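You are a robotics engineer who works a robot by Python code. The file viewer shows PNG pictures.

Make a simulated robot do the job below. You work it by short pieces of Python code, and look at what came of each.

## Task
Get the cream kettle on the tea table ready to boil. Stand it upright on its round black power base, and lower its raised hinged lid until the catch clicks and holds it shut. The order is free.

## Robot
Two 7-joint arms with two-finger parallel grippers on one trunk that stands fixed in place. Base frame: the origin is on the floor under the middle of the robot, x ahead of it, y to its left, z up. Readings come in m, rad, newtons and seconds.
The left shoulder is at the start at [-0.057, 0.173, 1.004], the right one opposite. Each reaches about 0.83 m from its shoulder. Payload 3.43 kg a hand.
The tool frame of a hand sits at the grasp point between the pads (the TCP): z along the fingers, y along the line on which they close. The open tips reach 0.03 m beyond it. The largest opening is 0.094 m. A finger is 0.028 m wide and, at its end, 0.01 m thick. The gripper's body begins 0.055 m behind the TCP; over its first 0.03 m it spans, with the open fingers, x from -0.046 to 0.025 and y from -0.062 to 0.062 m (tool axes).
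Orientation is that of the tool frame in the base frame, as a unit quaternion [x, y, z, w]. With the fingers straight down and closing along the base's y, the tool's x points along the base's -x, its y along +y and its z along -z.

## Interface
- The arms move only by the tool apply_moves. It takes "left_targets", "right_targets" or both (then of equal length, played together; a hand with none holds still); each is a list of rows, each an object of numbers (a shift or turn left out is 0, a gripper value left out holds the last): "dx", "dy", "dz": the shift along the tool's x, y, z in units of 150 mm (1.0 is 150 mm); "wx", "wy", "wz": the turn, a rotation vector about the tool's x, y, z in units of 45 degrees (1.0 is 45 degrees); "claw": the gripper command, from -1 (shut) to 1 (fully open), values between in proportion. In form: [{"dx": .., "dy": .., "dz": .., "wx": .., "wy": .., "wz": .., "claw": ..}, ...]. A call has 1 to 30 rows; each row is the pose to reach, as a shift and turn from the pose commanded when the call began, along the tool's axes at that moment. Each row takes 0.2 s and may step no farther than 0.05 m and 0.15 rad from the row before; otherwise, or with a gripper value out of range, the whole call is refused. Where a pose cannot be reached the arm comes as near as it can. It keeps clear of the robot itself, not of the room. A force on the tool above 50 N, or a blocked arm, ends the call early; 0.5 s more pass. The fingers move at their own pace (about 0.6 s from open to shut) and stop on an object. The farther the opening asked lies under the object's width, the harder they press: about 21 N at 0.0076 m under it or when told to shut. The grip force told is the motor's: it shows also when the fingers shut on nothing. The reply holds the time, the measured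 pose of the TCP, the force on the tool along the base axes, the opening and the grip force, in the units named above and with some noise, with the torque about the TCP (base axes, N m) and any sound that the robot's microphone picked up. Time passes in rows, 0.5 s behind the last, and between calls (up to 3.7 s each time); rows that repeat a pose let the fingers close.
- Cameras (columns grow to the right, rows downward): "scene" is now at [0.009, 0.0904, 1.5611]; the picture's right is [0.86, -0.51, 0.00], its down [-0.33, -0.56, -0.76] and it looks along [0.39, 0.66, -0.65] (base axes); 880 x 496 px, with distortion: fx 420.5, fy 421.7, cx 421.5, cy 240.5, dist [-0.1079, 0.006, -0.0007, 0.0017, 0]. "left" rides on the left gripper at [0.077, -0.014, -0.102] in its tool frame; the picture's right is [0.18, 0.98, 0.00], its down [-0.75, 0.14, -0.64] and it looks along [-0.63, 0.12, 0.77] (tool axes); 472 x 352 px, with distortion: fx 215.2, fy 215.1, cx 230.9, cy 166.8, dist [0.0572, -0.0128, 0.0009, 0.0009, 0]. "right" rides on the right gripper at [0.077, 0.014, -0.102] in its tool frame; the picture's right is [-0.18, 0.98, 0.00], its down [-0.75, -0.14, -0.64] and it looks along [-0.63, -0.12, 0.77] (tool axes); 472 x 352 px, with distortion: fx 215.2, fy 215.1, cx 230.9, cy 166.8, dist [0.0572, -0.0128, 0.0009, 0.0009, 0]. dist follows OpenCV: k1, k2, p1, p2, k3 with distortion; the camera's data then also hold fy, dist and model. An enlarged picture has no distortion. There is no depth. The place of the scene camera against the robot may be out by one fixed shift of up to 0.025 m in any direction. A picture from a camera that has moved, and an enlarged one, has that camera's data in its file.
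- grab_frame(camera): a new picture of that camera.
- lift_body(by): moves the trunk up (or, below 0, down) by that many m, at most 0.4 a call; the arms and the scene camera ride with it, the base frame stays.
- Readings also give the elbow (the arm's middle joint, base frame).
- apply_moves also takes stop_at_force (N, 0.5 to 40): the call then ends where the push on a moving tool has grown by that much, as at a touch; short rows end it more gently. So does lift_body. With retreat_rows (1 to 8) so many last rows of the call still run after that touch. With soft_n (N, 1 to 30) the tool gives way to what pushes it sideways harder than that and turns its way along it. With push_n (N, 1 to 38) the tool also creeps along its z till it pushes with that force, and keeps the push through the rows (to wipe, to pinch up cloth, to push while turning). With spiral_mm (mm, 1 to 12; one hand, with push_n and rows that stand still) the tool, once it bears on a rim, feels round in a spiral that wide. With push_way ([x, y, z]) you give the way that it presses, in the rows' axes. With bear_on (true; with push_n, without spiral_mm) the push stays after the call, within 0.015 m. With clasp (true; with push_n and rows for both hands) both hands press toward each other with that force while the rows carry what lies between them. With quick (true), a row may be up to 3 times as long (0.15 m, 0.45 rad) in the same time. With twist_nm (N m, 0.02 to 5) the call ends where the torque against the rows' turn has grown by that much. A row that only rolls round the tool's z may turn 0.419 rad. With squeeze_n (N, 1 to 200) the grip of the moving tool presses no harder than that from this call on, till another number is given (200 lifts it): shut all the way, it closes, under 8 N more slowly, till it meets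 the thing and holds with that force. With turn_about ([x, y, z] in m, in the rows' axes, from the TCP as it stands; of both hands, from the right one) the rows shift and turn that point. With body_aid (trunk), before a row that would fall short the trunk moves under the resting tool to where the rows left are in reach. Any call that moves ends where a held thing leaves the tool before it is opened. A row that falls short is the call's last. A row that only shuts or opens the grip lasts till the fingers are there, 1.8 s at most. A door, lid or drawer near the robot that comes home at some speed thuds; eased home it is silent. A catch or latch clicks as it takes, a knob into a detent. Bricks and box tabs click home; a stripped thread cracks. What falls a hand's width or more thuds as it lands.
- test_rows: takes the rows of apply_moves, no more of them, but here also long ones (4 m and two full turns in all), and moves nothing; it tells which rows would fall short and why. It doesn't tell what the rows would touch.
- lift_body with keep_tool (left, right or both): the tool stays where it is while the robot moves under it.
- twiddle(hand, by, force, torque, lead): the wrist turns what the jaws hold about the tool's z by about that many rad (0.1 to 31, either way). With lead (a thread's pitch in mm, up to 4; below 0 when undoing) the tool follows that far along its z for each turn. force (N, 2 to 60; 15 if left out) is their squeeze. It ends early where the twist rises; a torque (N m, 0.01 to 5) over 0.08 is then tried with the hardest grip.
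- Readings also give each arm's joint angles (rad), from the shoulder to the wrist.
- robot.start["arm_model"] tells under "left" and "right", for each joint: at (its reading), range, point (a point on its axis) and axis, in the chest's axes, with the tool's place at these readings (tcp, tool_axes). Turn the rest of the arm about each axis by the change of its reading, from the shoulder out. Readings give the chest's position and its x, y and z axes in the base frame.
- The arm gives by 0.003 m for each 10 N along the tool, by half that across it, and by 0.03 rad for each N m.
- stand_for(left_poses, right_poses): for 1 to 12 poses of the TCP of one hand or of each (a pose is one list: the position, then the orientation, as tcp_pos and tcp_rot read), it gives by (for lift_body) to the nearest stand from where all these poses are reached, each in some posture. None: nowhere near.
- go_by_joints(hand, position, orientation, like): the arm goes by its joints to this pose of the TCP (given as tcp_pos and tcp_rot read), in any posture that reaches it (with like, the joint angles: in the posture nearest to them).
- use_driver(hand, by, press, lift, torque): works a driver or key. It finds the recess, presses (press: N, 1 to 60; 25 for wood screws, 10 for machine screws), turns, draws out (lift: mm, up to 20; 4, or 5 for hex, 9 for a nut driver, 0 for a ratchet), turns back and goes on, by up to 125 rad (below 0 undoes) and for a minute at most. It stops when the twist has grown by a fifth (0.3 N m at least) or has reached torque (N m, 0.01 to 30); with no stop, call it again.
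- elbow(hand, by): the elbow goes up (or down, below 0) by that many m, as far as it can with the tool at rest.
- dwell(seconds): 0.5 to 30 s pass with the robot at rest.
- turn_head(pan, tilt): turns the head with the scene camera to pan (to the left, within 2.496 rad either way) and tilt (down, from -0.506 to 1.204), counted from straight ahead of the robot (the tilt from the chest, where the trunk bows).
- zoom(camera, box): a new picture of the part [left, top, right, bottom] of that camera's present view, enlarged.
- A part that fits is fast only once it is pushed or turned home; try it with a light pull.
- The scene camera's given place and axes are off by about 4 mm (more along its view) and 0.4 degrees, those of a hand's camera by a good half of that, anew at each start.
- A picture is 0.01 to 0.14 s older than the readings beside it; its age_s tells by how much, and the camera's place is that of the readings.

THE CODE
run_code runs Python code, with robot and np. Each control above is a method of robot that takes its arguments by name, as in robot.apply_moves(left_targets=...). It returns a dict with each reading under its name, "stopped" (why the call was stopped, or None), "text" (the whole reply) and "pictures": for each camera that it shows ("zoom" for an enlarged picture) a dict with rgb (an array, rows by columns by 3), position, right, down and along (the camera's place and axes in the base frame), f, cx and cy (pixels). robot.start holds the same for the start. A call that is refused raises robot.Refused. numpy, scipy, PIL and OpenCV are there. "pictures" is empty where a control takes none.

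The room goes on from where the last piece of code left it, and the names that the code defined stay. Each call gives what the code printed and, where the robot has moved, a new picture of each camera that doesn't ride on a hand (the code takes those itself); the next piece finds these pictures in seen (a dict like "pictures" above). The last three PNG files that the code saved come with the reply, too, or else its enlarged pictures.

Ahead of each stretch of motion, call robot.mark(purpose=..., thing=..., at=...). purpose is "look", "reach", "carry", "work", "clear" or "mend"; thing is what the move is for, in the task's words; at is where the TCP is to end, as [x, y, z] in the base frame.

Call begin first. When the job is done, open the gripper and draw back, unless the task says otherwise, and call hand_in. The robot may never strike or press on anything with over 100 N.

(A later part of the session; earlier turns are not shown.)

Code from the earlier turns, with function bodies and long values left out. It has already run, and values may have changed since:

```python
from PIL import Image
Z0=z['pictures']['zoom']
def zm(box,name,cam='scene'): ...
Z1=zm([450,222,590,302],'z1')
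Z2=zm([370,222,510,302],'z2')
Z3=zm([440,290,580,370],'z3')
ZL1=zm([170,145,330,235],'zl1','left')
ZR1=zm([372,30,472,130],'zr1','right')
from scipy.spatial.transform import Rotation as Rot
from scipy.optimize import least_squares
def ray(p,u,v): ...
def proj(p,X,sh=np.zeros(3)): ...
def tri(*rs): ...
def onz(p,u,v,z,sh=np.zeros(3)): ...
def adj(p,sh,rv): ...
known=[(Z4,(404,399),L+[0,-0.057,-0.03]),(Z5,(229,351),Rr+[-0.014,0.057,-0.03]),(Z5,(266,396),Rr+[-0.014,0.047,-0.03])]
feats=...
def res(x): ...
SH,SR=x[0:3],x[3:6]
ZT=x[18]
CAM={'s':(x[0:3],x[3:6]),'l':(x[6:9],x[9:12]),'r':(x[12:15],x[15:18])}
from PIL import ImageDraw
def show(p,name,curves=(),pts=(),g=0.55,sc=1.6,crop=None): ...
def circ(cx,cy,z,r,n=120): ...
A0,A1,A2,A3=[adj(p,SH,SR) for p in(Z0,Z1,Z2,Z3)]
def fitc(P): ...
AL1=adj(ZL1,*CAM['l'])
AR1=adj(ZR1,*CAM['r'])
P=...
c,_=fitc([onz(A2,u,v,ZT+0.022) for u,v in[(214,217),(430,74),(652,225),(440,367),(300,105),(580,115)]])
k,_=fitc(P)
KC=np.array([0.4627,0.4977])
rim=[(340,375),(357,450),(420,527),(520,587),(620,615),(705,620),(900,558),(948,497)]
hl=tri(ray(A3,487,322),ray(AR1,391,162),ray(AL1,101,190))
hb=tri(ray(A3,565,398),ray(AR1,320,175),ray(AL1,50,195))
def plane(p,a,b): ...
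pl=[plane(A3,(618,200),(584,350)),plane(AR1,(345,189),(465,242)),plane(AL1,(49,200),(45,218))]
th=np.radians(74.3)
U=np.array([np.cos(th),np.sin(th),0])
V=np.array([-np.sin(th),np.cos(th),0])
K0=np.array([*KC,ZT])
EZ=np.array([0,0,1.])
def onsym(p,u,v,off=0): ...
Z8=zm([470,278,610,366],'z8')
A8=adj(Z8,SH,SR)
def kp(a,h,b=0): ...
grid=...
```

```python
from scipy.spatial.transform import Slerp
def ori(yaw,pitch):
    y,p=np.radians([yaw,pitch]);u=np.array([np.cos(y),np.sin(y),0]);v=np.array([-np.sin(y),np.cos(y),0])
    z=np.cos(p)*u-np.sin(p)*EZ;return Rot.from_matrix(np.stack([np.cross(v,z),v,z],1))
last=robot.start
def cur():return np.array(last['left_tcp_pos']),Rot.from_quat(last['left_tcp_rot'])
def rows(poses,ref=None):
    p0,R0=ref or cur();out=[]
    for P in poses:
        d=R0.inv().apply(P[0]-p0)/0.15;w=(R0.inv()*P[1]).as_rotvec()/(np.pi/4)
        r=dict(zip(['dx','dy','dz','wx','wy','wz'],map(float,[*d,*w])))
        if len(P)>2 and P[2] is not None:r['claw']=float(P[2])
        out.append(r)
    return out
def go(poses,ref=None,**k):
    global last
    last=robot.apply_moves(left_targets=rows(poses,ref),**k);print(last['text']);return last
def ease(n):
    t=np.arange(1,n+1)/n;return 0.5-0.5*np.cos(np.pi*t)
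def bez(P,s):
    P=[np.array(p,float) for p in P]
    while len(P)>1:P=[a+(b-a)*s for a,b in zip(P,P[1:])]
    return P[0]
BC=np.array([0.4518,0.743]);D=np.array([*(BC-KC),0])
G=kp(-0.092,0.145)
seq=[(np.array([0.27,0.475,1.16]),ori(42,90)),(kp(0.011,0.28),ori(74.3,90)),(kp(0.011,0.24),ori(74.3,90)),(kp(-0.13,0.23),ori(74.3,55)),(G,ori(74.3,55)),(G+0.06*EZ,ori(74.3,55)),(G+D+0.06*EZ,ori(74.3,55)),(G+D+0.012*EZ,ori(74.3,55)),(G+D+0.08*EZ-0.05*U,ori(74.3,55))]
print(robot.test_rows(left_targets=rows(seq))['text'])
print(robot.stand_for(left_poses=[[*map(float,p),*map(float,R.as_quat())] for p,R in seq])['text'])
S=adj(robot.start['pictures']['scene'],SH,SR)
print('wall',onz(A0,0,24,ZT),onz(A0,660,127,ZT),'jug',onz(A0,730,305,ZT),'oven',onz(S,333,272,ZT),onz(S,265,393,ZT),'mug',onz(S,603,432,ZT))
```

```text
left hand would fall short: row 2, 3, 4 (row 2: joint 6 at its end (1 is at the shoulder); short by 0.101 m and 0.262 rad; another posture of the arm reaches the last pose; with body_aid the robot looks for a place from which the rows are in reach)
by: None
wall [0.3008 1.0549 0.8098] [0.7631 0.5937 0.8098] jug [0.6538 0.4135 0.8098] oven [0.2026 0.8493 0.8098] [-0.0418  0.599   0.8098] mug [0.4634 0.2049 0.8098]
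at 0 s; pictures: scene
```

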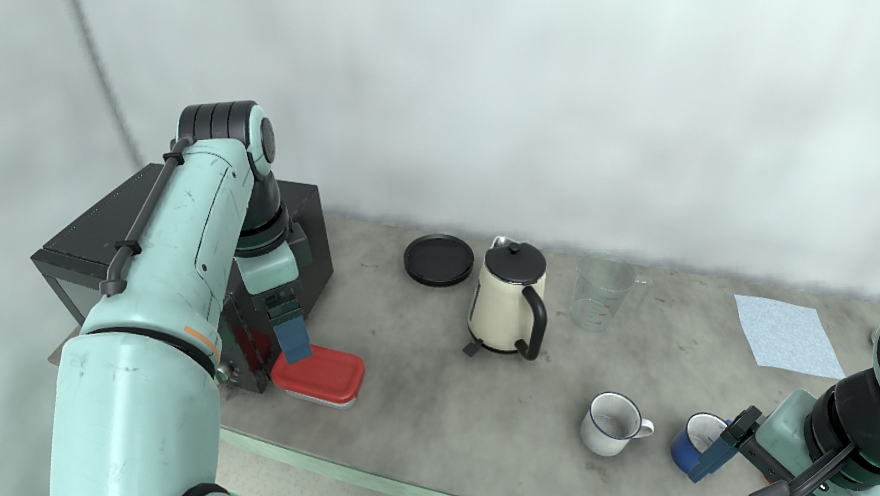

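```python
M=robot.start['arm_model']['left'];AT=np.array(M['at']);RG=np.array(M['range']);PT=np.array(M['point']);AX=np.array(M['axis']);AX/=np.linalg.norm(AX,axis=1)[:,None]
def fk(q,rd=None):
    rd=rd or last;C=np.array(rd['chest axes']).T;c=np.array(rd['chest position'])
    Rm=np.eye(3);t=np.zeros(3);J=[]
    for i in range(7):
        J.append(c+C@(Rm@PT[i]+t))
        Ri=Rot.from_rotvec(AX[i]*(q[i]-AT[i])).as_matrix();t=Rm@(PT[i]-Ri@PT[i])+t;Rm=Rm@Ri
    return c+C@(Rm@np.array(M['tcp'])+t),Rot.from_matrix(C@Rm@np.array(M['tool_axes']).T),np.array(J)
print(fk(AT)[0],fk(AT)[1].as_quat(),fk(AT)[2])
print(Rot.from_matrix(np.array(last['chest axes']).T@np.array(M['tool_axes'])).as_quat())
def ik(p,R,q0):
    def f(q):
        a,b,_=fk(q);return np.concatenate([(a-p)*10,(b*R.inv()).as_rotvec()*2,(q-q0)*0.02])
    s=least_squares(f,np.clip(q0,RG[:,0]+.051,RG[:,1]-.051),bounds=(RG[:,0]+.05,RG[:,1]-.05));return s.x,np.linalg.norm(s.fun[:3])/10,np.linalg.norm(s.fun[3:6])/2
for ph in(55,45,35):
  for yaw2 in(74.3,55):
    y=np.radians(yaw2);U2=np.array([np.cos(y),np.sin(y),0]);G2=np.array([*BC,ZT+0.145])-0.092*U2
    seq=[(np.array([0.27,0.475,1.16]),ori(42,(90+ph)/2)),(kp(0.011,0.28),ori(74.3,ph)),(kp(0.011,0.24),ori(74.3,ph)),(kp(-0.13,0.23),ori(74.3,ph)),(G,ori(74.3,ph)),(G+0.06*EZ,ori(74.3,ph)),(G2+0.06*EZ,ori(yaw2,ph)),(G2+0.012*EZ,ori(yaw2,ph))]
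    print(ph,yaw2,robot.test_rows(left_targets=rows(seq))['text'])
    q=AT
    for p,R in seq:
        q,e,er=ik(p,R,q);print('  ',q.round(2),round(e,3),round(er,3),fk(q)[2][3].round(2))
```

```text
[0.0279 0.4312 1.1863] [ 0.  1.  0. -0.] [[-0.0792  0.1183  0.8565]
 [-0.058   0.1725  1.0035]
 [-0.0718  0.1602  1.0985]
 [-0.0899  0.1635  1.3262]
 [-0.0549  0.2477  1.371 ]
 [ 0.0279  0.4312  1.3913]
 [ 0.028   0.4312  1.3214]]
[ 0.      0.9898  0.     -0.1425]
55 74.3 every row is in reach
   [ 0.95 -0.17  0.38  1.39 -0.19  1.29  0.13] 0.0 0.0 [-0.02  0.26  1.31]
   [ 0.27  0.49  0.11  0.82 -0.9   1.31  1.1 ] 0.0 0.0 [0.15 0.31 1.21]
   [ 0.3   0.48  0.1   0.98 -0.92  1.2   1.19] 0.0 0.0 [0.15 0.31 1.21]
   [ 0.1   0.28  0.16  1.48 -1.06  1.24  1.62] 0.0 0.0 [0.1  0.28 1.26]
   [ 0.19  0.39  0.1   1.54 -1.13  1.04  1.71] 0.0 0.0 [0.13 0.3  1.24]
   [ 0.17  0.33  0.13  1.44 -1.06  1.16  1.58] 0.0 0.0 [0.11 0.29 1.25]
   [ 0.65  0.65  0.25  0.64 -0.84  1.13  0.85] 0.0 0.0 [0.15 0.37 1.15]
   [ 0.68  0.65  0.23  0.8  -0.86  1.    0.95] 0.0 0.0 [0.14 0.38 1.15]
55 55 every row is in reach
   [ 0.95 -0.17  0.38  1.39 -0.19  1.29  0.13] 0.0 0.0 [-0.02  0.26  1.31]
   [ 0.27  0.49  0.11  0.82 -0.9   1.31  1.1 ] 0.0 0.0 [0.15 0.31 1.21]
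   [ 0.3   0.48  0.1   0.98 -0.92  1.2   1.19] 0.0 0.0 [0.15 0.31 1.21]
   [ 0.1   0.28  0.16  1.48 -1.06  1.24  1.62] 0.0 0.0 [0.1  0.28 1.26]
   [ 0.19  0.39  0.1   1.54 -1.13  1.04  1.71] 0.0 0.0 [0.13 0.3  1.24]
   [ 0.17  0.33  0.13  1.44 -1.06  1.16  1.58] 0.0 0.0 [0.11 0.29 1.25]
   [ 0.9   0.49  0.4   0.93 -0.66  0.87  0.47] 0.0 0.0 [0.09 0.39 1.19]
   [ 0.91  0.52  0.37  1.04 -0.7   0.74  0.54] 0.0 0.0 [0.09 0.4  1.18]
45 74.3 every row is in reach
   [ 1.07 -0.24  0.44  1.49 -0.12  1.16  0.08] 0.0 0.0 [-0.02  0.24  1.32]
   [ 0.31  0.42  0.21  1.05 -1.17  1.21  1.32] 0.0 0.0 [0.13 0.31 1.23]
   [ 0.33  0.43  0.19  1.17 -1.2   1.13  1.42] 0.0 0.0 [0.13 0.31 1.22]
   [ 0.15  0.28  0.26  1.59 -1.29  1.28  1.81] 0.0 0.0 [0.1  0.28 1.26]
   [ 0.23  0.4   0.2   1.63 -1.4   1.11  1.94] 0.0 0.0 [0.13 0.3  1.23]
   [ 0.22  0.33  0.23  1.55 -1.32  1.19  1.79] 0.0 0.0 [0.11 0.29 1.25]
   [ 0.68  0.54  0.29  0.96 -1.11  0.93  1.14] 0.0 0.0 [0.13 0.37 1.18]
   [ 0.69  0.57  0.25  1.05 -1.17  0.84  1.26] 0.0 0.0 [0.13 0.37 1.17]
45 55 every row is in reach
   [ 1.07 -0.24  0.44  1.49 -0.12  1.16  0.08] 0.0 0.0 [-0.02  0.24  1.32]
   [ 0.31  0.42  0.21  1.05 -1.17  1.21  1.32] 0.0 0.0 [0.13 0.31 1.23]
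   [ 0.33  0.43  0.19  1.17 -1.2   1.13  1.42] 0.0 0.0 [0.13 0.31 1.22]
   [ 0.15  0.28  0.26  1.59 -1.29  1.28  1.81] 0.0 0.0 [0.1  0.28 1.26]
   [ 0.23  0.4   0.2   1.63 -1.4   1.11  1.94] 0.0 0.0 [0.13 0.3  1.23]
   [ 0.22  0.33  0.23  1.55 -1.32  1.19  1.79] 0.0 0.0 [0.11 0.29 1.25]
   [ 0.99  0.4   0.47  1.19 -0.92  0.61  0.74] 0.0 0.0 [0.07 0.38 1.21]
   [ 0.96  0.44  0.39  1.27 -1.03  0.5   0.88] 0.0 0.0 [0.08 0.39 1.2 ]
35 74.3 every row is in reach
   [ 1.19 -0.32  0.49  1.58 -0.02  1.03  0.01] 0.0 0.0 [-0.02  0.21  1.32]
   [ 0.37  0.39  0.31  1.22 -1.44  1.19  1.54] 0.0 0.0 [0.12 0.31 1.23]
   [ 0.38  0.41  0.29  1.31 -1.49  1.14  1.65] 0.0 0.0 [0.13 0.32 1.23]
   [ 0.2   0.31  0.37  1.68 -1.52  1.37  1.97] 0.0 0.0 [0.11 0.29 1.26]
   [ 0.29  0.44  0.31  1.71 -1.65  1.24  2.12] 0.0 0.0 [0.14 0.3  1.22]
   [ 0.27  0.35  0.34  1.64 -1.56  1.28  1.97] 0.0 0.0 [0.12 0.3  1.24]
   [ 0.7   0.49  0.3   1.15 -1.44  0.84  1.46] 0.0 0.0 [0.12 0.37 1.2 ]
   [ 0.7   0.54  0.26  1.21 -1.54  0.79  1.61] 0.0 0.0 [0.13 0.37 1.18]
35 55 every row is in reach
   [ 1.19 -0.32  0.49  1.58 -0.02  1.03  0.01] 0.0 0.0 [-0.02  0.21  1.32]
   [ 0.37  0.39  0.31  1.22 -1.44  1.19  1.54] 0.0 0.0 [0.12 0.31 1.23]
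   [ 0.38  0.41  0.29  1.31 -1.49  1.14  1.65] 0.0 0.0 [0.13 0.32 1.23]
   [ 0.2   0.31  0.37  1.68 -1.52  1.37  1.97] 0.0 0.0 [0.11 0.29 1.26]
   [ 0.29  0.44  0.31  1.71 -1.65  1.24  2.12] 0.0 0.0 [0.14 0.3  1.22]
   [ 0.27  0.35  0.34  1.64 -1.56  1.28  1.97] 0.0 0.0 [0.12 0.3  1.24]
   [ 0.92  0.34  0.33  1.38 -1.34  0.39  1.22] 0.0 0.0 [0.07 0.37 1.23]
   [ 0.9   0.4   0.29  1.43 -1.64  0.35  1.53] 0.0 0.0 [0.08 0.38 1.21]
at 0 s; pictures: scene
```

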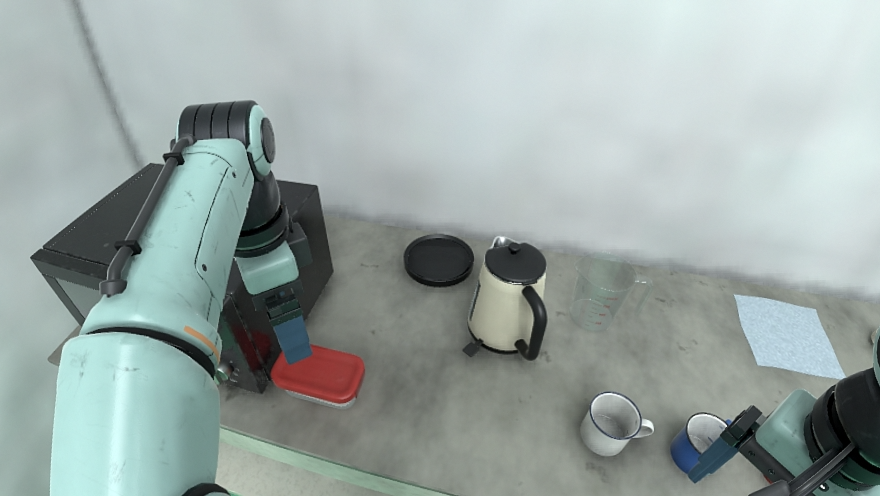

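```python
RG55=ori(74.3,55)
p0,R0=cur();H=kp(0.005,0.285)
sl=Slerp([0,1],Rot.concatenate([R0,RG55]))
poses=[(bez([p0,[0.33,0.46,1.19],H],s),sl(s),max(-1,1-2.6*s)) for s in ease(18)]
print(robot.test_rows(left_targets=rows(poses))['text'])
robot.mark(purpose='reach',thing="kettle's hinged lid",at=[float(a) for a in H])
r=go(poses);CMD=(H,RG55)
print(r['pictures'].keys())
PL=robot.grab_frame(camera='left')['pictures']['left']
show(adj(PL,np.zeros(3),np.zeros(3)),'pl',[circ(*KC,ZT+0.188,0.0595),circ(*BC,ZT+0.021,0.089)],[kp(0.011,0.222)],g=0.7,sc=2.5)
B1=zm([450,222,590,302],'b1')
```

```text
every row is in reach
clock: 4.0
left_tcp_pos: [0.4651, 0.5023, 1.0946]
left_tcp_rot: [-0.576, 0.76, 0.181, 0.238]
left_ft_force: [0.3, -0.5, -0.1]
left_wrist_torque: [-0.02, 0.0, -0.03]
left_finger_gap: 0.0
left_finger_force: 16.1
left_joint angles: [0.578, 0.557, 0.805, 0.838, -1.328, 1.492, 1.19]
left_elbow: [0.1469, 0.3414, 1.1944]
right_tcp_pos: [0.2963, 0.0147, 1.1866]
right_tcp_rot: [-0.001, 1.0, 0.0, 0.0]
right_ft_force: [-1.0, -0.4, -1.6]
right_wrist_torque: [0.02, -0.02, 0.0]
right_finger_gap: 0.0941
right_finger_force: 0.0
right_joint angles: [-0.929, 0.356, -0.143, 1.159, -0.304, 1.772, 0.726]
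right_elbow: [0.0786, -0.1691, 1.2978]
left joints allow a turn about the tool's z of: [4.189, -1.745]
trunk travel left (down, up): [-0.281, 0.055]
chest position: [-0.0876, -0.0009, 1.0079]
chest axes: [[0.9898, 0.0, -0.1425], [0.0, 1.0, 0.0], [0.1425, 0.0, 0.9898]]
head pan, tilt: [1.04, 0.703]
dict_keys([])
b1 6.12 times; it has an f, cx and cy of its own {'f': 2572.6, 'cx': -172.6, 'cy': 114.3} (497, 880, 3)
at 4 s; pictures: scene, pl.png, b1.png
```

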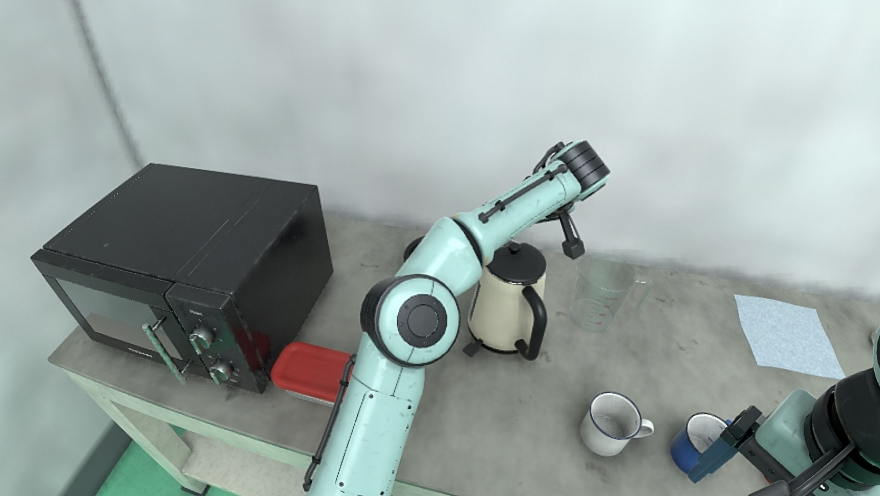

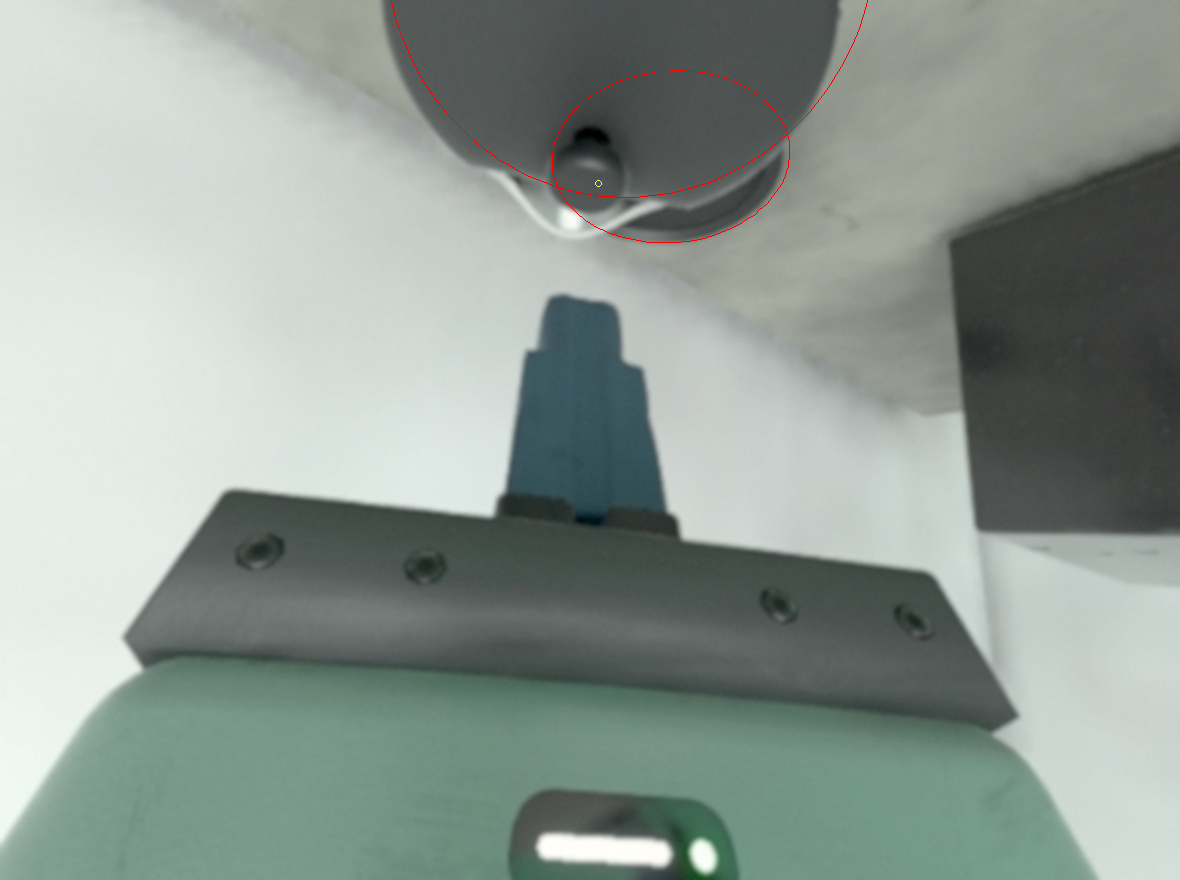

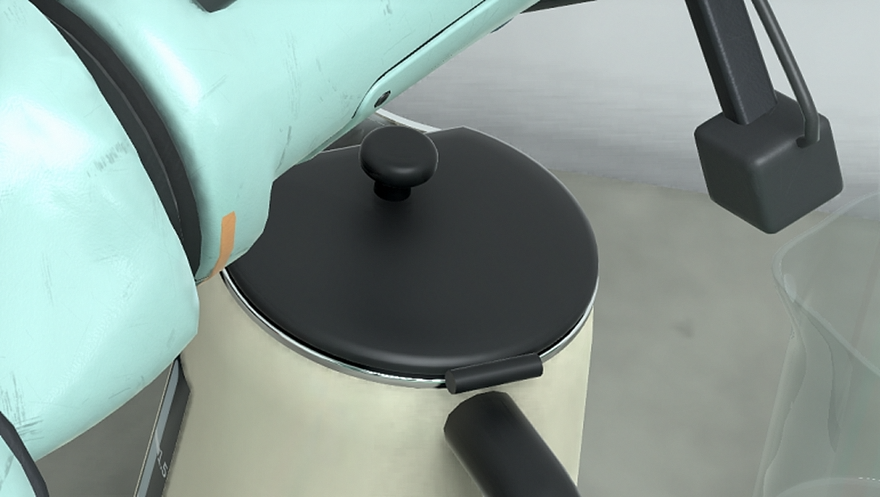

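```python
C1=zm([170,20,330,115],'c1','left');C2=zm([290,40,400,125],'c2','left')
show(C1,'c1',g=0.6,sc=2.5);show(C2,'c2',g=0.9,sc=2.5)
C3=zm([290,170,430,290],'c3')
```

```text
c1 2.98 times; it has an f, cx and cy of its own {'f': 642.2, 'cx': 180.6, 'cy': 466.2} (351, 472, 3)
c2 4.19 times; it has an f, cx and cy of its own {'f': 901.7, 'cx': -228.4, 'cy': 520.9} (351, 472, 3)
c3 4.10 times; it has an f, cx and cy of its own {'f': 1722.9, 'cx': 696.2, 'cy': 292.2} (497, 880, 3)
at 4 s; pictures: c1.png, c2.png, c3.png
```

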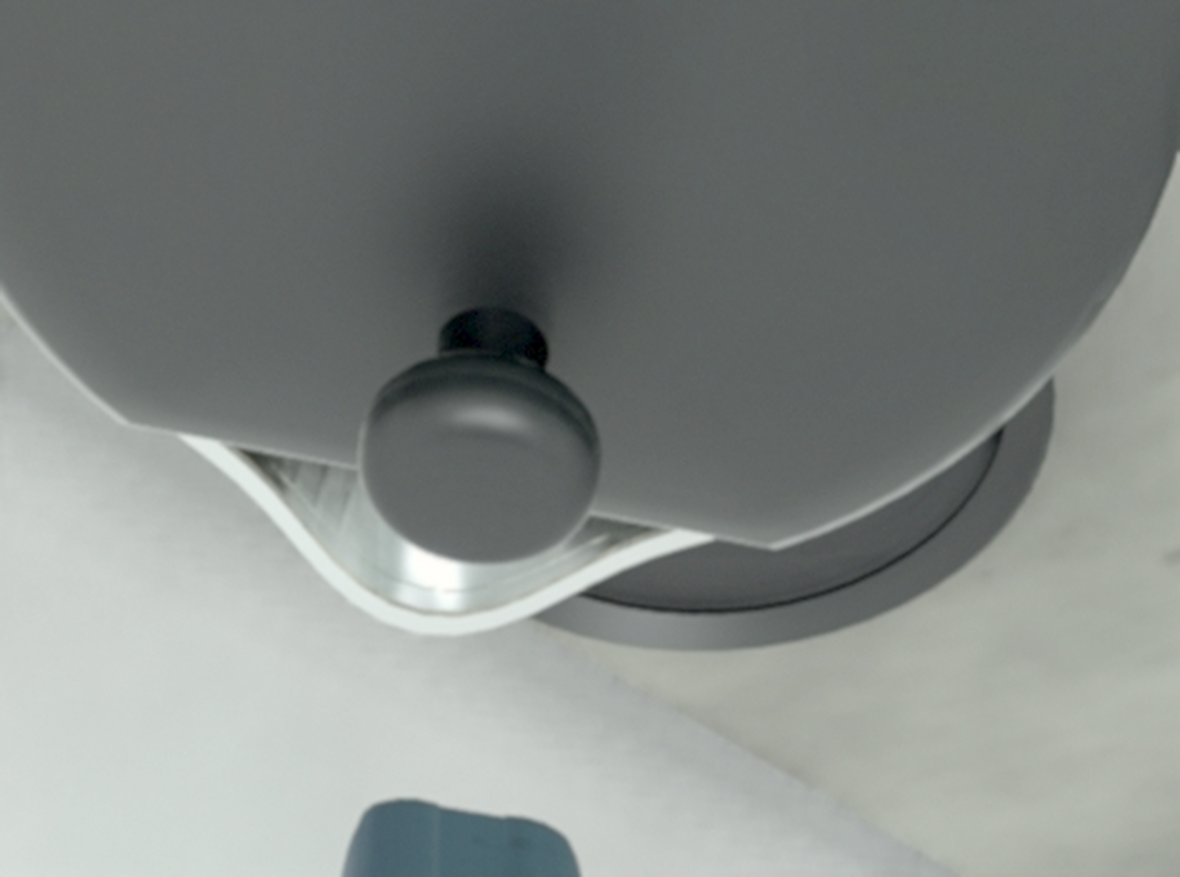

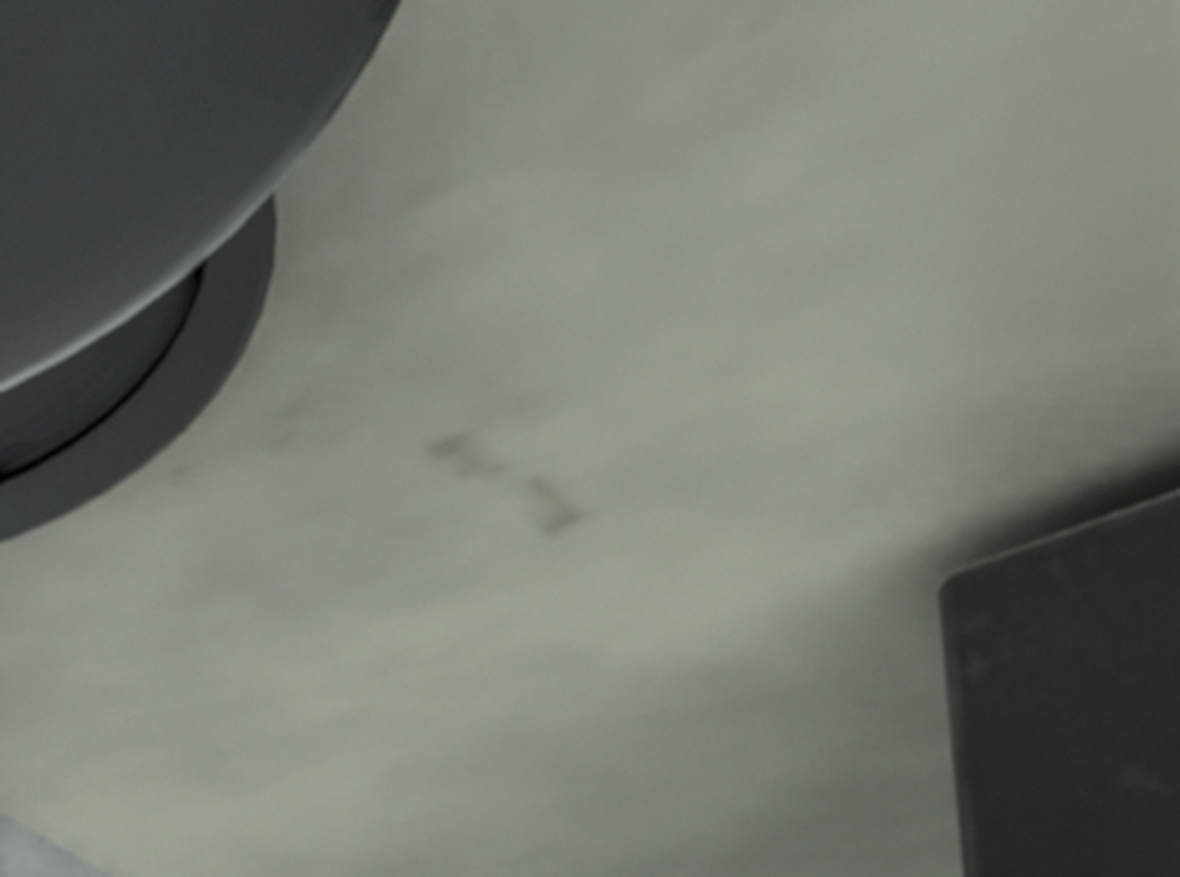

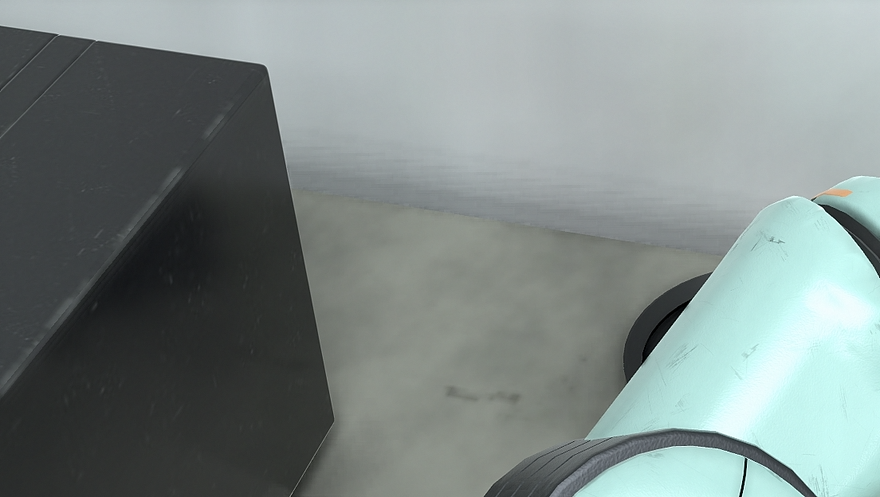

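```python
def px(u,v,sc=2.5):return ((u+.5)/sc-.5,(v+.5)/sc-.5)
feats.update({'knob':[('s',Z1,399,156),('m',C1,*px(480,457))],
'cornerR':[('s',Z1,463.5,127),('m',C1,*px(128,423))],
'cornerL':[('s',Z1,240.5,166.5),('m',C1,*px(775,549))],
's6':[('s',C3,514,398),('m',C2,*px(447,447))],
's7':[('s',C3,451,391),('m',C2,*px(561,520))],
's8':[('s',C3,583,359),('m',C2,*px(181,471))],
'oven':[('s',C3,334,421),('m',C2,*px(943,582))]})
def bundle():
    global CAM,FX,ZT2
    names=list(feats);cams=sorted({c for n in names for c,*_ in feats[n]});nc=len(cams)*6
    def res(x):
        cam={c:(x[6*i:6*i+3],x[6*i+3:6*i+6]) for i,c in enumerate(cams)};r=[]
        for c,(a,b) in cam.items(): r+=list(a/(0.015 if c=='s' else 0.002))+list(b/(0.006 if c=='s' else 0.004))
        for p,uv,X in known:r+=list((proj(adj(p,*cam['s']),X)[0]-uv)/6)
        for i,n in enumerate(names):
            X=x[nc+1+3*i:nc+4+3*i]
            if n[0]=='s': r.append((X[2]-x[nc])/0.0002)
            for c,p,u,v in feats[n]:r+=list((proj(adj(p,*cam[c]),X)[0]-(u,v))/1.5)
        return np.array(r)
    x0=np.concatenate([np.zeros(nc),[0.81]]+[tri(*[ray(p,u,v) for c,p,u,v in feats[n]])[0] for n in names])
    s=least_squares(res,x0);x=s.x;sd=np.sqrt(np.diag(np.linalg.inv(s.jac.T@s.jac)))
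    CAM={c:(x[6*i:6*i+3],x[6*i+3:6*i+6]) for i,c in enumerate(cams)};FX=dict(zip(names,x[nc+1:].reshape(-1,3)));ZT2=x[nc]
    print(CAM,'table',ZT2,sd[nc],'maxres',np.abs(s.fun).max())
    for i,n in enumerate(names):print(n,FX[n],sd[nc+1+3*i:nc+4+3*i])
bundle()
def tok(X):return np.array([(X-K0)@U,(X-K0)@V,X[2]-K0[2]])
for n in('knob','cornerR','cornerL'):print(n,tok(FX[n]))
d=FX['cornerL']-FX['cornerR'];print(np.degrees(np.arctan2(d[1],d[0]))-90)
A0,A1,A2,A3=[adj(p,*CAM['s']) for p in(Z0,Z1,Z2,Z3)]
print('base',fitc([onz(A2,u,v,ZT2+0.021) for u,v in[(214,217),(430,74),(652,225),(440,367),(300,105),(580,115)]]))
print('kettle',fitc([onz(A3,u,v,ZT2) for u,v in[(177,212),(190,262),(220,307),(300,364),(360,386),(420,392),(485,385)]]))
for h in(0.18,0.185,0.19):print(h,fitc([onz(A1,u/1.6,v/1.6,ZT2+h) for u,v in rim]))
p,R=cur();print('tip px',(proj(C1,p+R.apply([[0.014,0,0.03],[0.012,0,0.029]]))+.5)*2.5)
```

```text
{'l': (array([-0.0003, -0.0002, -0.0002]), array([-0.0003,  0.0011, -0.0002])), 'm': (array([-0.0011, -0.0012, -0.0014]), array([0.0018, 0.0008, 0.0003])), 'r': (array([ 0.0004, -0.0015, -0.0004]), array([-0.0045,  0.0007, -0.0003])), 's': (array([-0.0026, -0.0098, -0.0154]), array([ 0.0099, -0.0053, -0.0065]))} table 0.807003736367934 0.0034694915326600926 maxres 1.6543455064966976
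lever [0.3581 0.4719 0.8287] [0.0025 0.0025 0.0043]
s1 [0.4907 0.3784 0.807 ] [0.0026 0.0022 0.0035]
s2 [0.4016 0.3329 0.807 ] [0.0021 0.0019 0.0035]
s3 [0.3797 0.3376 0.807 ] [0.002  0.0019 0.0035]
s4 [0.3491 0.3106 0.807 ] [0.0018 0.0017 0.0035]
s5 [0.4005 0.1744 0.807 ] [0.0022 0.0014 0.0035]
knob [0.4679 0.5097 1.027 ] [0.0022 0.0028 0.0028]
cornerR [0.51   0.5238 1.0108] [0.0036 0.0041 0.0041]
cornerL [0.4386 0.5481 1.0076] [0.0018 0.0026 0.0024]
s6 [0.3113 0.8152 0.807 ] [0.0021 0.0044 0.0035]
s7 [0.28   0.8406 0.807 ] [0.0022 0.0046 0.0035]
s8 [0.3647 0.8246 0.807 ] [0.0022 0.0045 0.0035]
oven [0.2033 0.8397 0.8208] [0.0022 0.0044 0.0034]
knob [ 0.013  -0.0018  0.2173]
cornerR [ 0.0379 -0.0385  0.201 ]
cornerL [0.042  0.0369 0.1979]
71.2016543235861
base (array([0.4557, 0.747 , 0.0899]), np.float64(0.0011438503757024848))
kettle (array([0.4663, 0.4998, 0.0781]), np.float64(0.00035656251749990875))
0.18 (array([0.4735, 0.5059, 0.0605]), np.float64(0.0003583709687826203))
0.185 (array([0.4694, 0.5021, 0.0599]), np.float64(0.0003551634977630516))
0.19 (array([0.4652, 0.4983, 0.0594]), np.float64(0.00035195602705234))
tip px [[468.2668 758.5627]
 [464.0331 784.5515]]
at 4 s; pictures: none, as the robot has not moved
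```

```python
zs=[1.089,1.084,1.079,1.074,1.070,1.067]+list(np.arange(1.065,1.046,-0.0015))
poses=[(np.array([0.4655,0.503,z]),RG55,-1) for z in zs]
robot.mark(purpose='work',thing="kettle's hinged lid",at=[0.4655,0.503,1.055])
r=go(poses,ref=CMD,stop_at_force=12)
B2=zm([450,222,590,302],'b2');C4=zm([170,60,330,155],'c4','left');show(C4,'c4',g=0.6,sc=2)
```

```text
clock: 8.1
left_tcp_pos: [0.4653, 0.5043, 1.0585]
left_tcp_rot: [-0.577, 0.759, 0.18, 0.242]
left_ft_force: [-0.4, -1.5, 2.5]
left_wrist_torque: [0.01, 0.03, 0.0]
left_finger_gap: 0.0
left_finger_force: 16.3
left_joint angles: [0.637, 0.543, 0.784, 0.981, -1.307, 1.396, 1.286]
left_elbow: [0.1379, 0.3483, 1.1926]
right_tcp_pos: [0.296, 0.0144, 1.1867]
right_tcp_rot: [-0.001, 1.0, 0.0, 0.0]
right_ft_force: [-0.2, -0.3, 0.1]
right_wrist_torque: [-0.03, 0.01, 0.0]
right_finger_gap: 0.0941
right_finger_force: 0.0
right_joint angles: [-0.929, 0.356, -0.143, 1.157, -0.304, 1.772, 0.726]
right_elbow: [0.0786, -0.1691, 1.2978]
left joints allow a turn about the tool's z of: [4.189, -1.745]
trunk travel left (down, up): [-0.281, 0.055]
chest position: [-0.0879, -0.0012, 1.0078]
chest axes: [[0.9898, 0.0, -0.1424], [0.0, 1.0, 0.0003], [0.1424, -0.0003, 0.9898]]
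head pan, tilt: [1.04, 0.703]
stopped in row 17 (left hand): the force on the tool changed by as much as was asked; the commanded pose now lies on the row's line, as far along as the tool got
b2 6.12 times; it has an f, cx and cy of its own {'f': 2572.6, 'cx': -172.6, 'cy': 114.3} (497, 880, 3)
c4 2.98 times; it has an f, cx and cy of its own {'f': 640.5, 'cx': 180.6, 'cy': 349.8} (351, 472, 3)
at 8 s; pictures: scene, b2.png, c4.png
```

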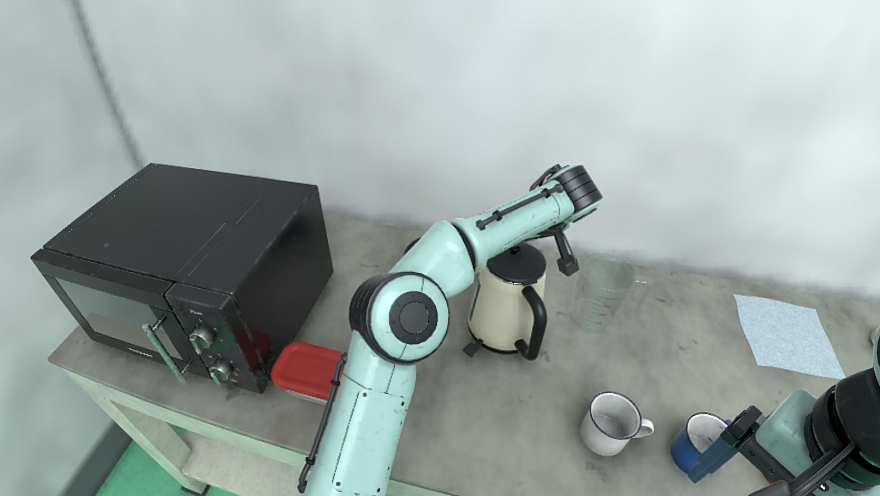

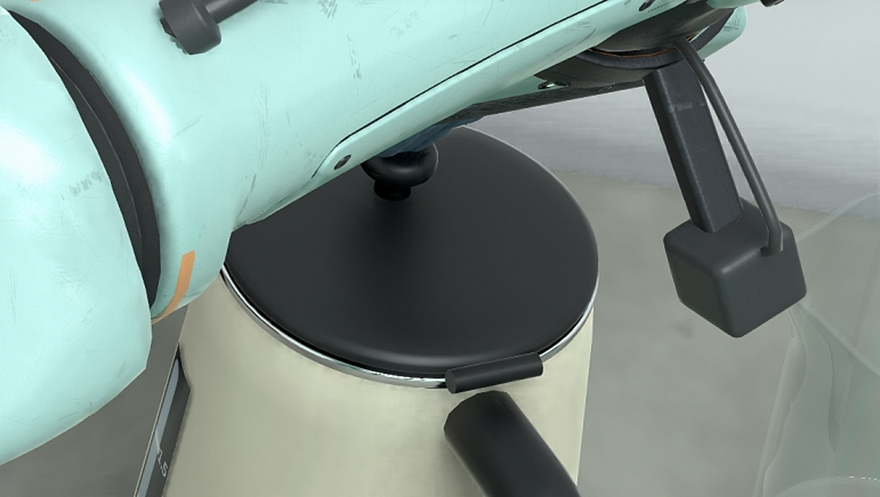

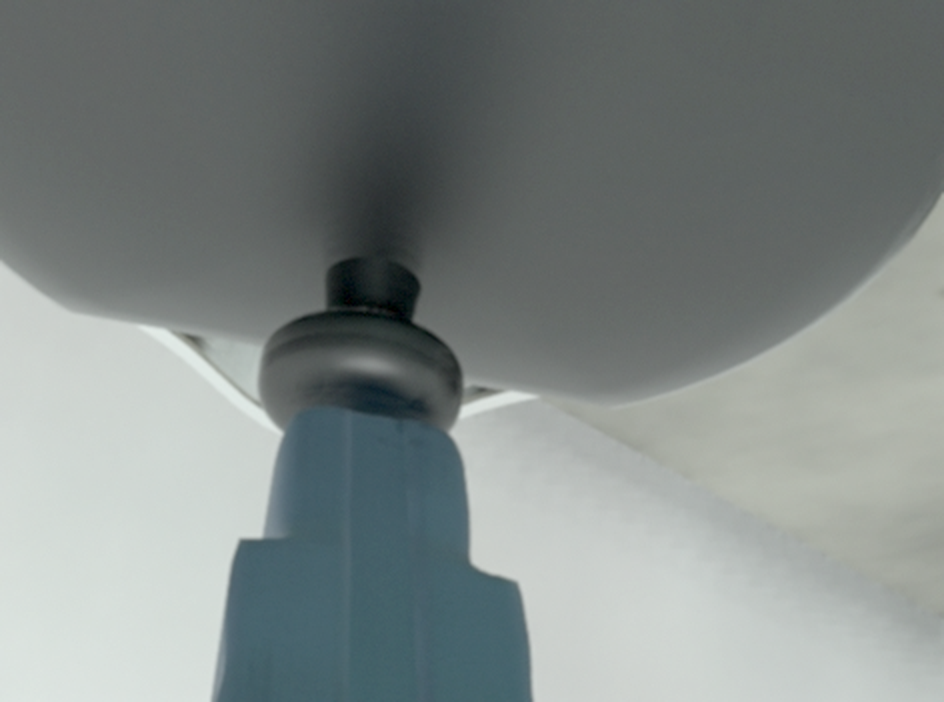

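```python
p,R=cur()
poses=[(np.array([p[0],p[1],z]),R,-1) for z in np.arange(p[2]-0.002,1.034,-0.0015)]
robot.mark(purpose='work',thing="kettle's hinged lid",at=[0.4655,0.504,1.053])
r=go(poses,stop_at_force=23)
B3=zm([450,222,590,302],'b3');C5=zm([170,60,330,155],'c5','left');show(C5,'c5',g=0.6,sc=2)
```

```text
clock: 10.8
left_tcp_pos: [0.4651, 0.5041, 1.0584]
left_tcp_rot: [-0.577, 0.758, 0.18, 0.245]
left_ft_force: [0.1, -0.7, 2.4]
left_wrist_torque: [0.0, 0.03, 0.01]
left_finger_gap: 0.0
left_finger_force: 16.4
left_joint angles: [0.634, 0.534, 0.771, 0.993, -1.304, 1.384, 1.295]
left_elbow: [0.1373, 0.3483, 1.1963]
right_tcp_pos: [0.2959, 0.0144, 1.1868]
right_tcp_rot: [-0.001, 1.0, 0.0, 0.0]
right_ft_force: [-0.4, 0.0, -0.2]
right_wrist_torque: [-0.02, 0.0, -0.02]
right_finger_gap: 0.0941
right_finger_force: 0.0
right_joint angles: [-0.929, 0.356, -0.143, 1.157, -0.304, 1.773, 0.726]
right_elbow: [0.0781, -0.1672, 1.302]
left joints allow a turn about the tool's z of: [4.189, -1.745]
trunk travel left (down, up): [-0.281, 0.055]
chest position: [-0.0881, -0.0011, 1.0076]
chest axes: [[0.9898, 0.0, -0.1424], [0.0, 1.0, 0.0002], [0.1424, -0.0002, 0.9898]]
head pan, tilt: [1.04, 0.703]
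stopped in row 11 (left hand): the force on the tool changed by as much as was asked; the commanded pose now lies on the row's line, as far along as the tool got
b3 6.12 times; it has an f, cx and cy of its own {'f': 2572.6, 'cx': -172.6, 'cy': 114.3} (497, 880, 3)
c5 2.98 times; it has an f, cx and cy of its own {'f': 640.5, 'cx': 180.6, 'cy': 349.8} (351, 472, 3)
at 11 s; pictures: scene, b3.png, c5.png
```

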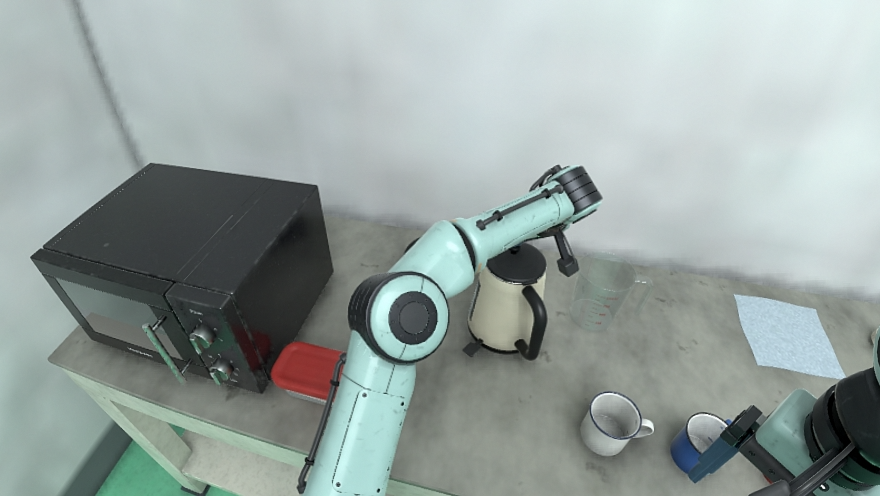

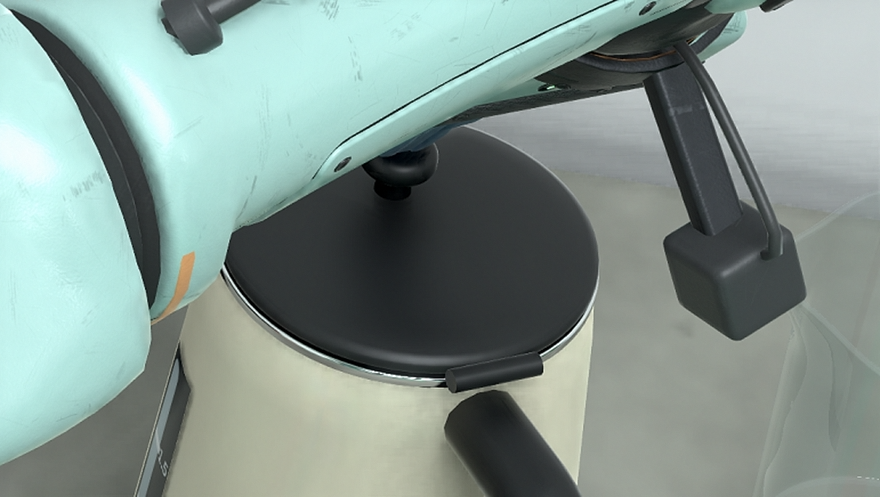

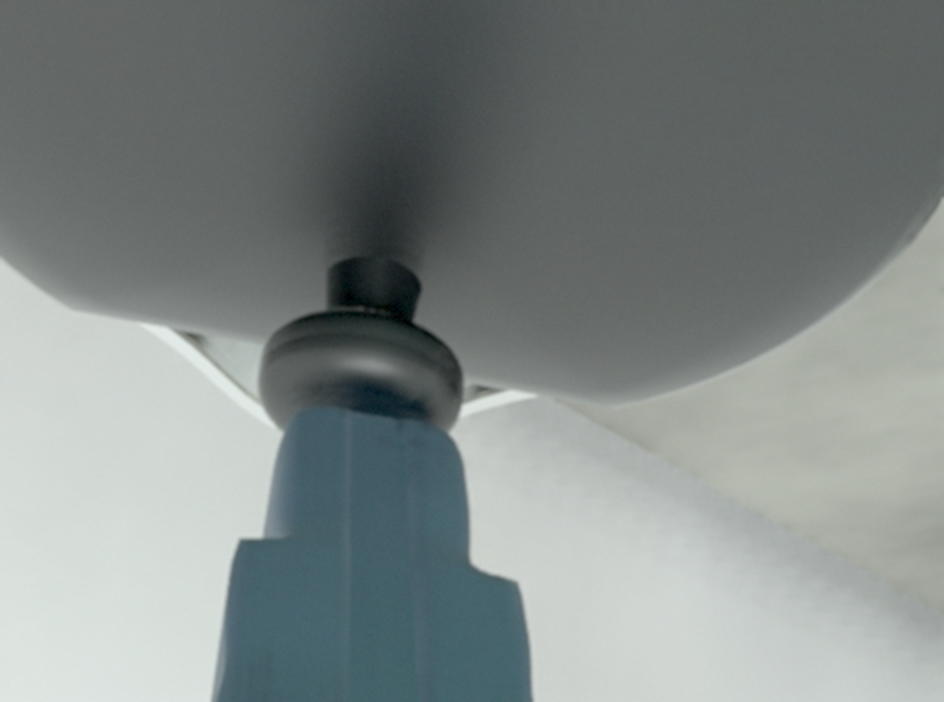

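```python
from scipy.ndimage import map_coordinates
kc,_=fitc([onz(A1,u/1.6,v/1.6,ZT2+0.188) for u,v in rim]);print(kc)
# unwrap the seam on a cylinder of the rim's radius
az=np.radians(np.linspace(60,235,1400))+th;hs=np.linspace(0.205,0.180,300)
X=np.stack(np.broadcast_arrays(kc[0]+kc[2]*np.cos(az)[None],kc[1]+kc[2]*np.sin(az)[None],ZT2+hs[:,None]),-1)
uv=proj(A1,X.reshape(-1,3))
im=np.stack([map_coordinates(Z1['rgb'][...,c].astype(float),[uv[:,1],uv[:,0]],order=3).reshape(300,1400) for c in range(3)],-1)
Image.fromarray((255*(im.clip(0,255)/255)**0.5).astype(np.uint8)).save('unwrap.png')
show(A1,'seamL',g=0.5,sc=5,crop=(195,140,460,400));show(A1,'seamR',g=0.5,sc=5,crop=(400,200,620,400))
for n,B in(('B1',B1),('B2',B2),('B3',B3)):
    g=B['rgb'].astype(float).mean(2)
    out=[]
    for u in(500,520,540):
        col=g[120:200,u-2:u+3].mean(1);d=-np.diff(col);i=d.argmax();w=d[i-2:i+3].clip(0);out.append(120+(w@np.arange(i-2,i+3))/w.sum())
    col=g[370:400,398:403].mean(1);d=np.diff(col);i=d.argmax();w=d[i-2:i+3].clip(0)
    print(n,np.round(out,2),370+(w@np.arange(i-2,i+3))/w.sum())
```

```text
[0.4669 0.4999 0.0596]
B1 [140.92 151.8  165.38] 375.7869580061454
B2 [140.51 151.4  165.12] 375.31074481074484
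B3 [139.85 150.64 164.28] 374.6403450564035
at 11 s; pictures: unwrap.png, seamL.png, seamR.png
```

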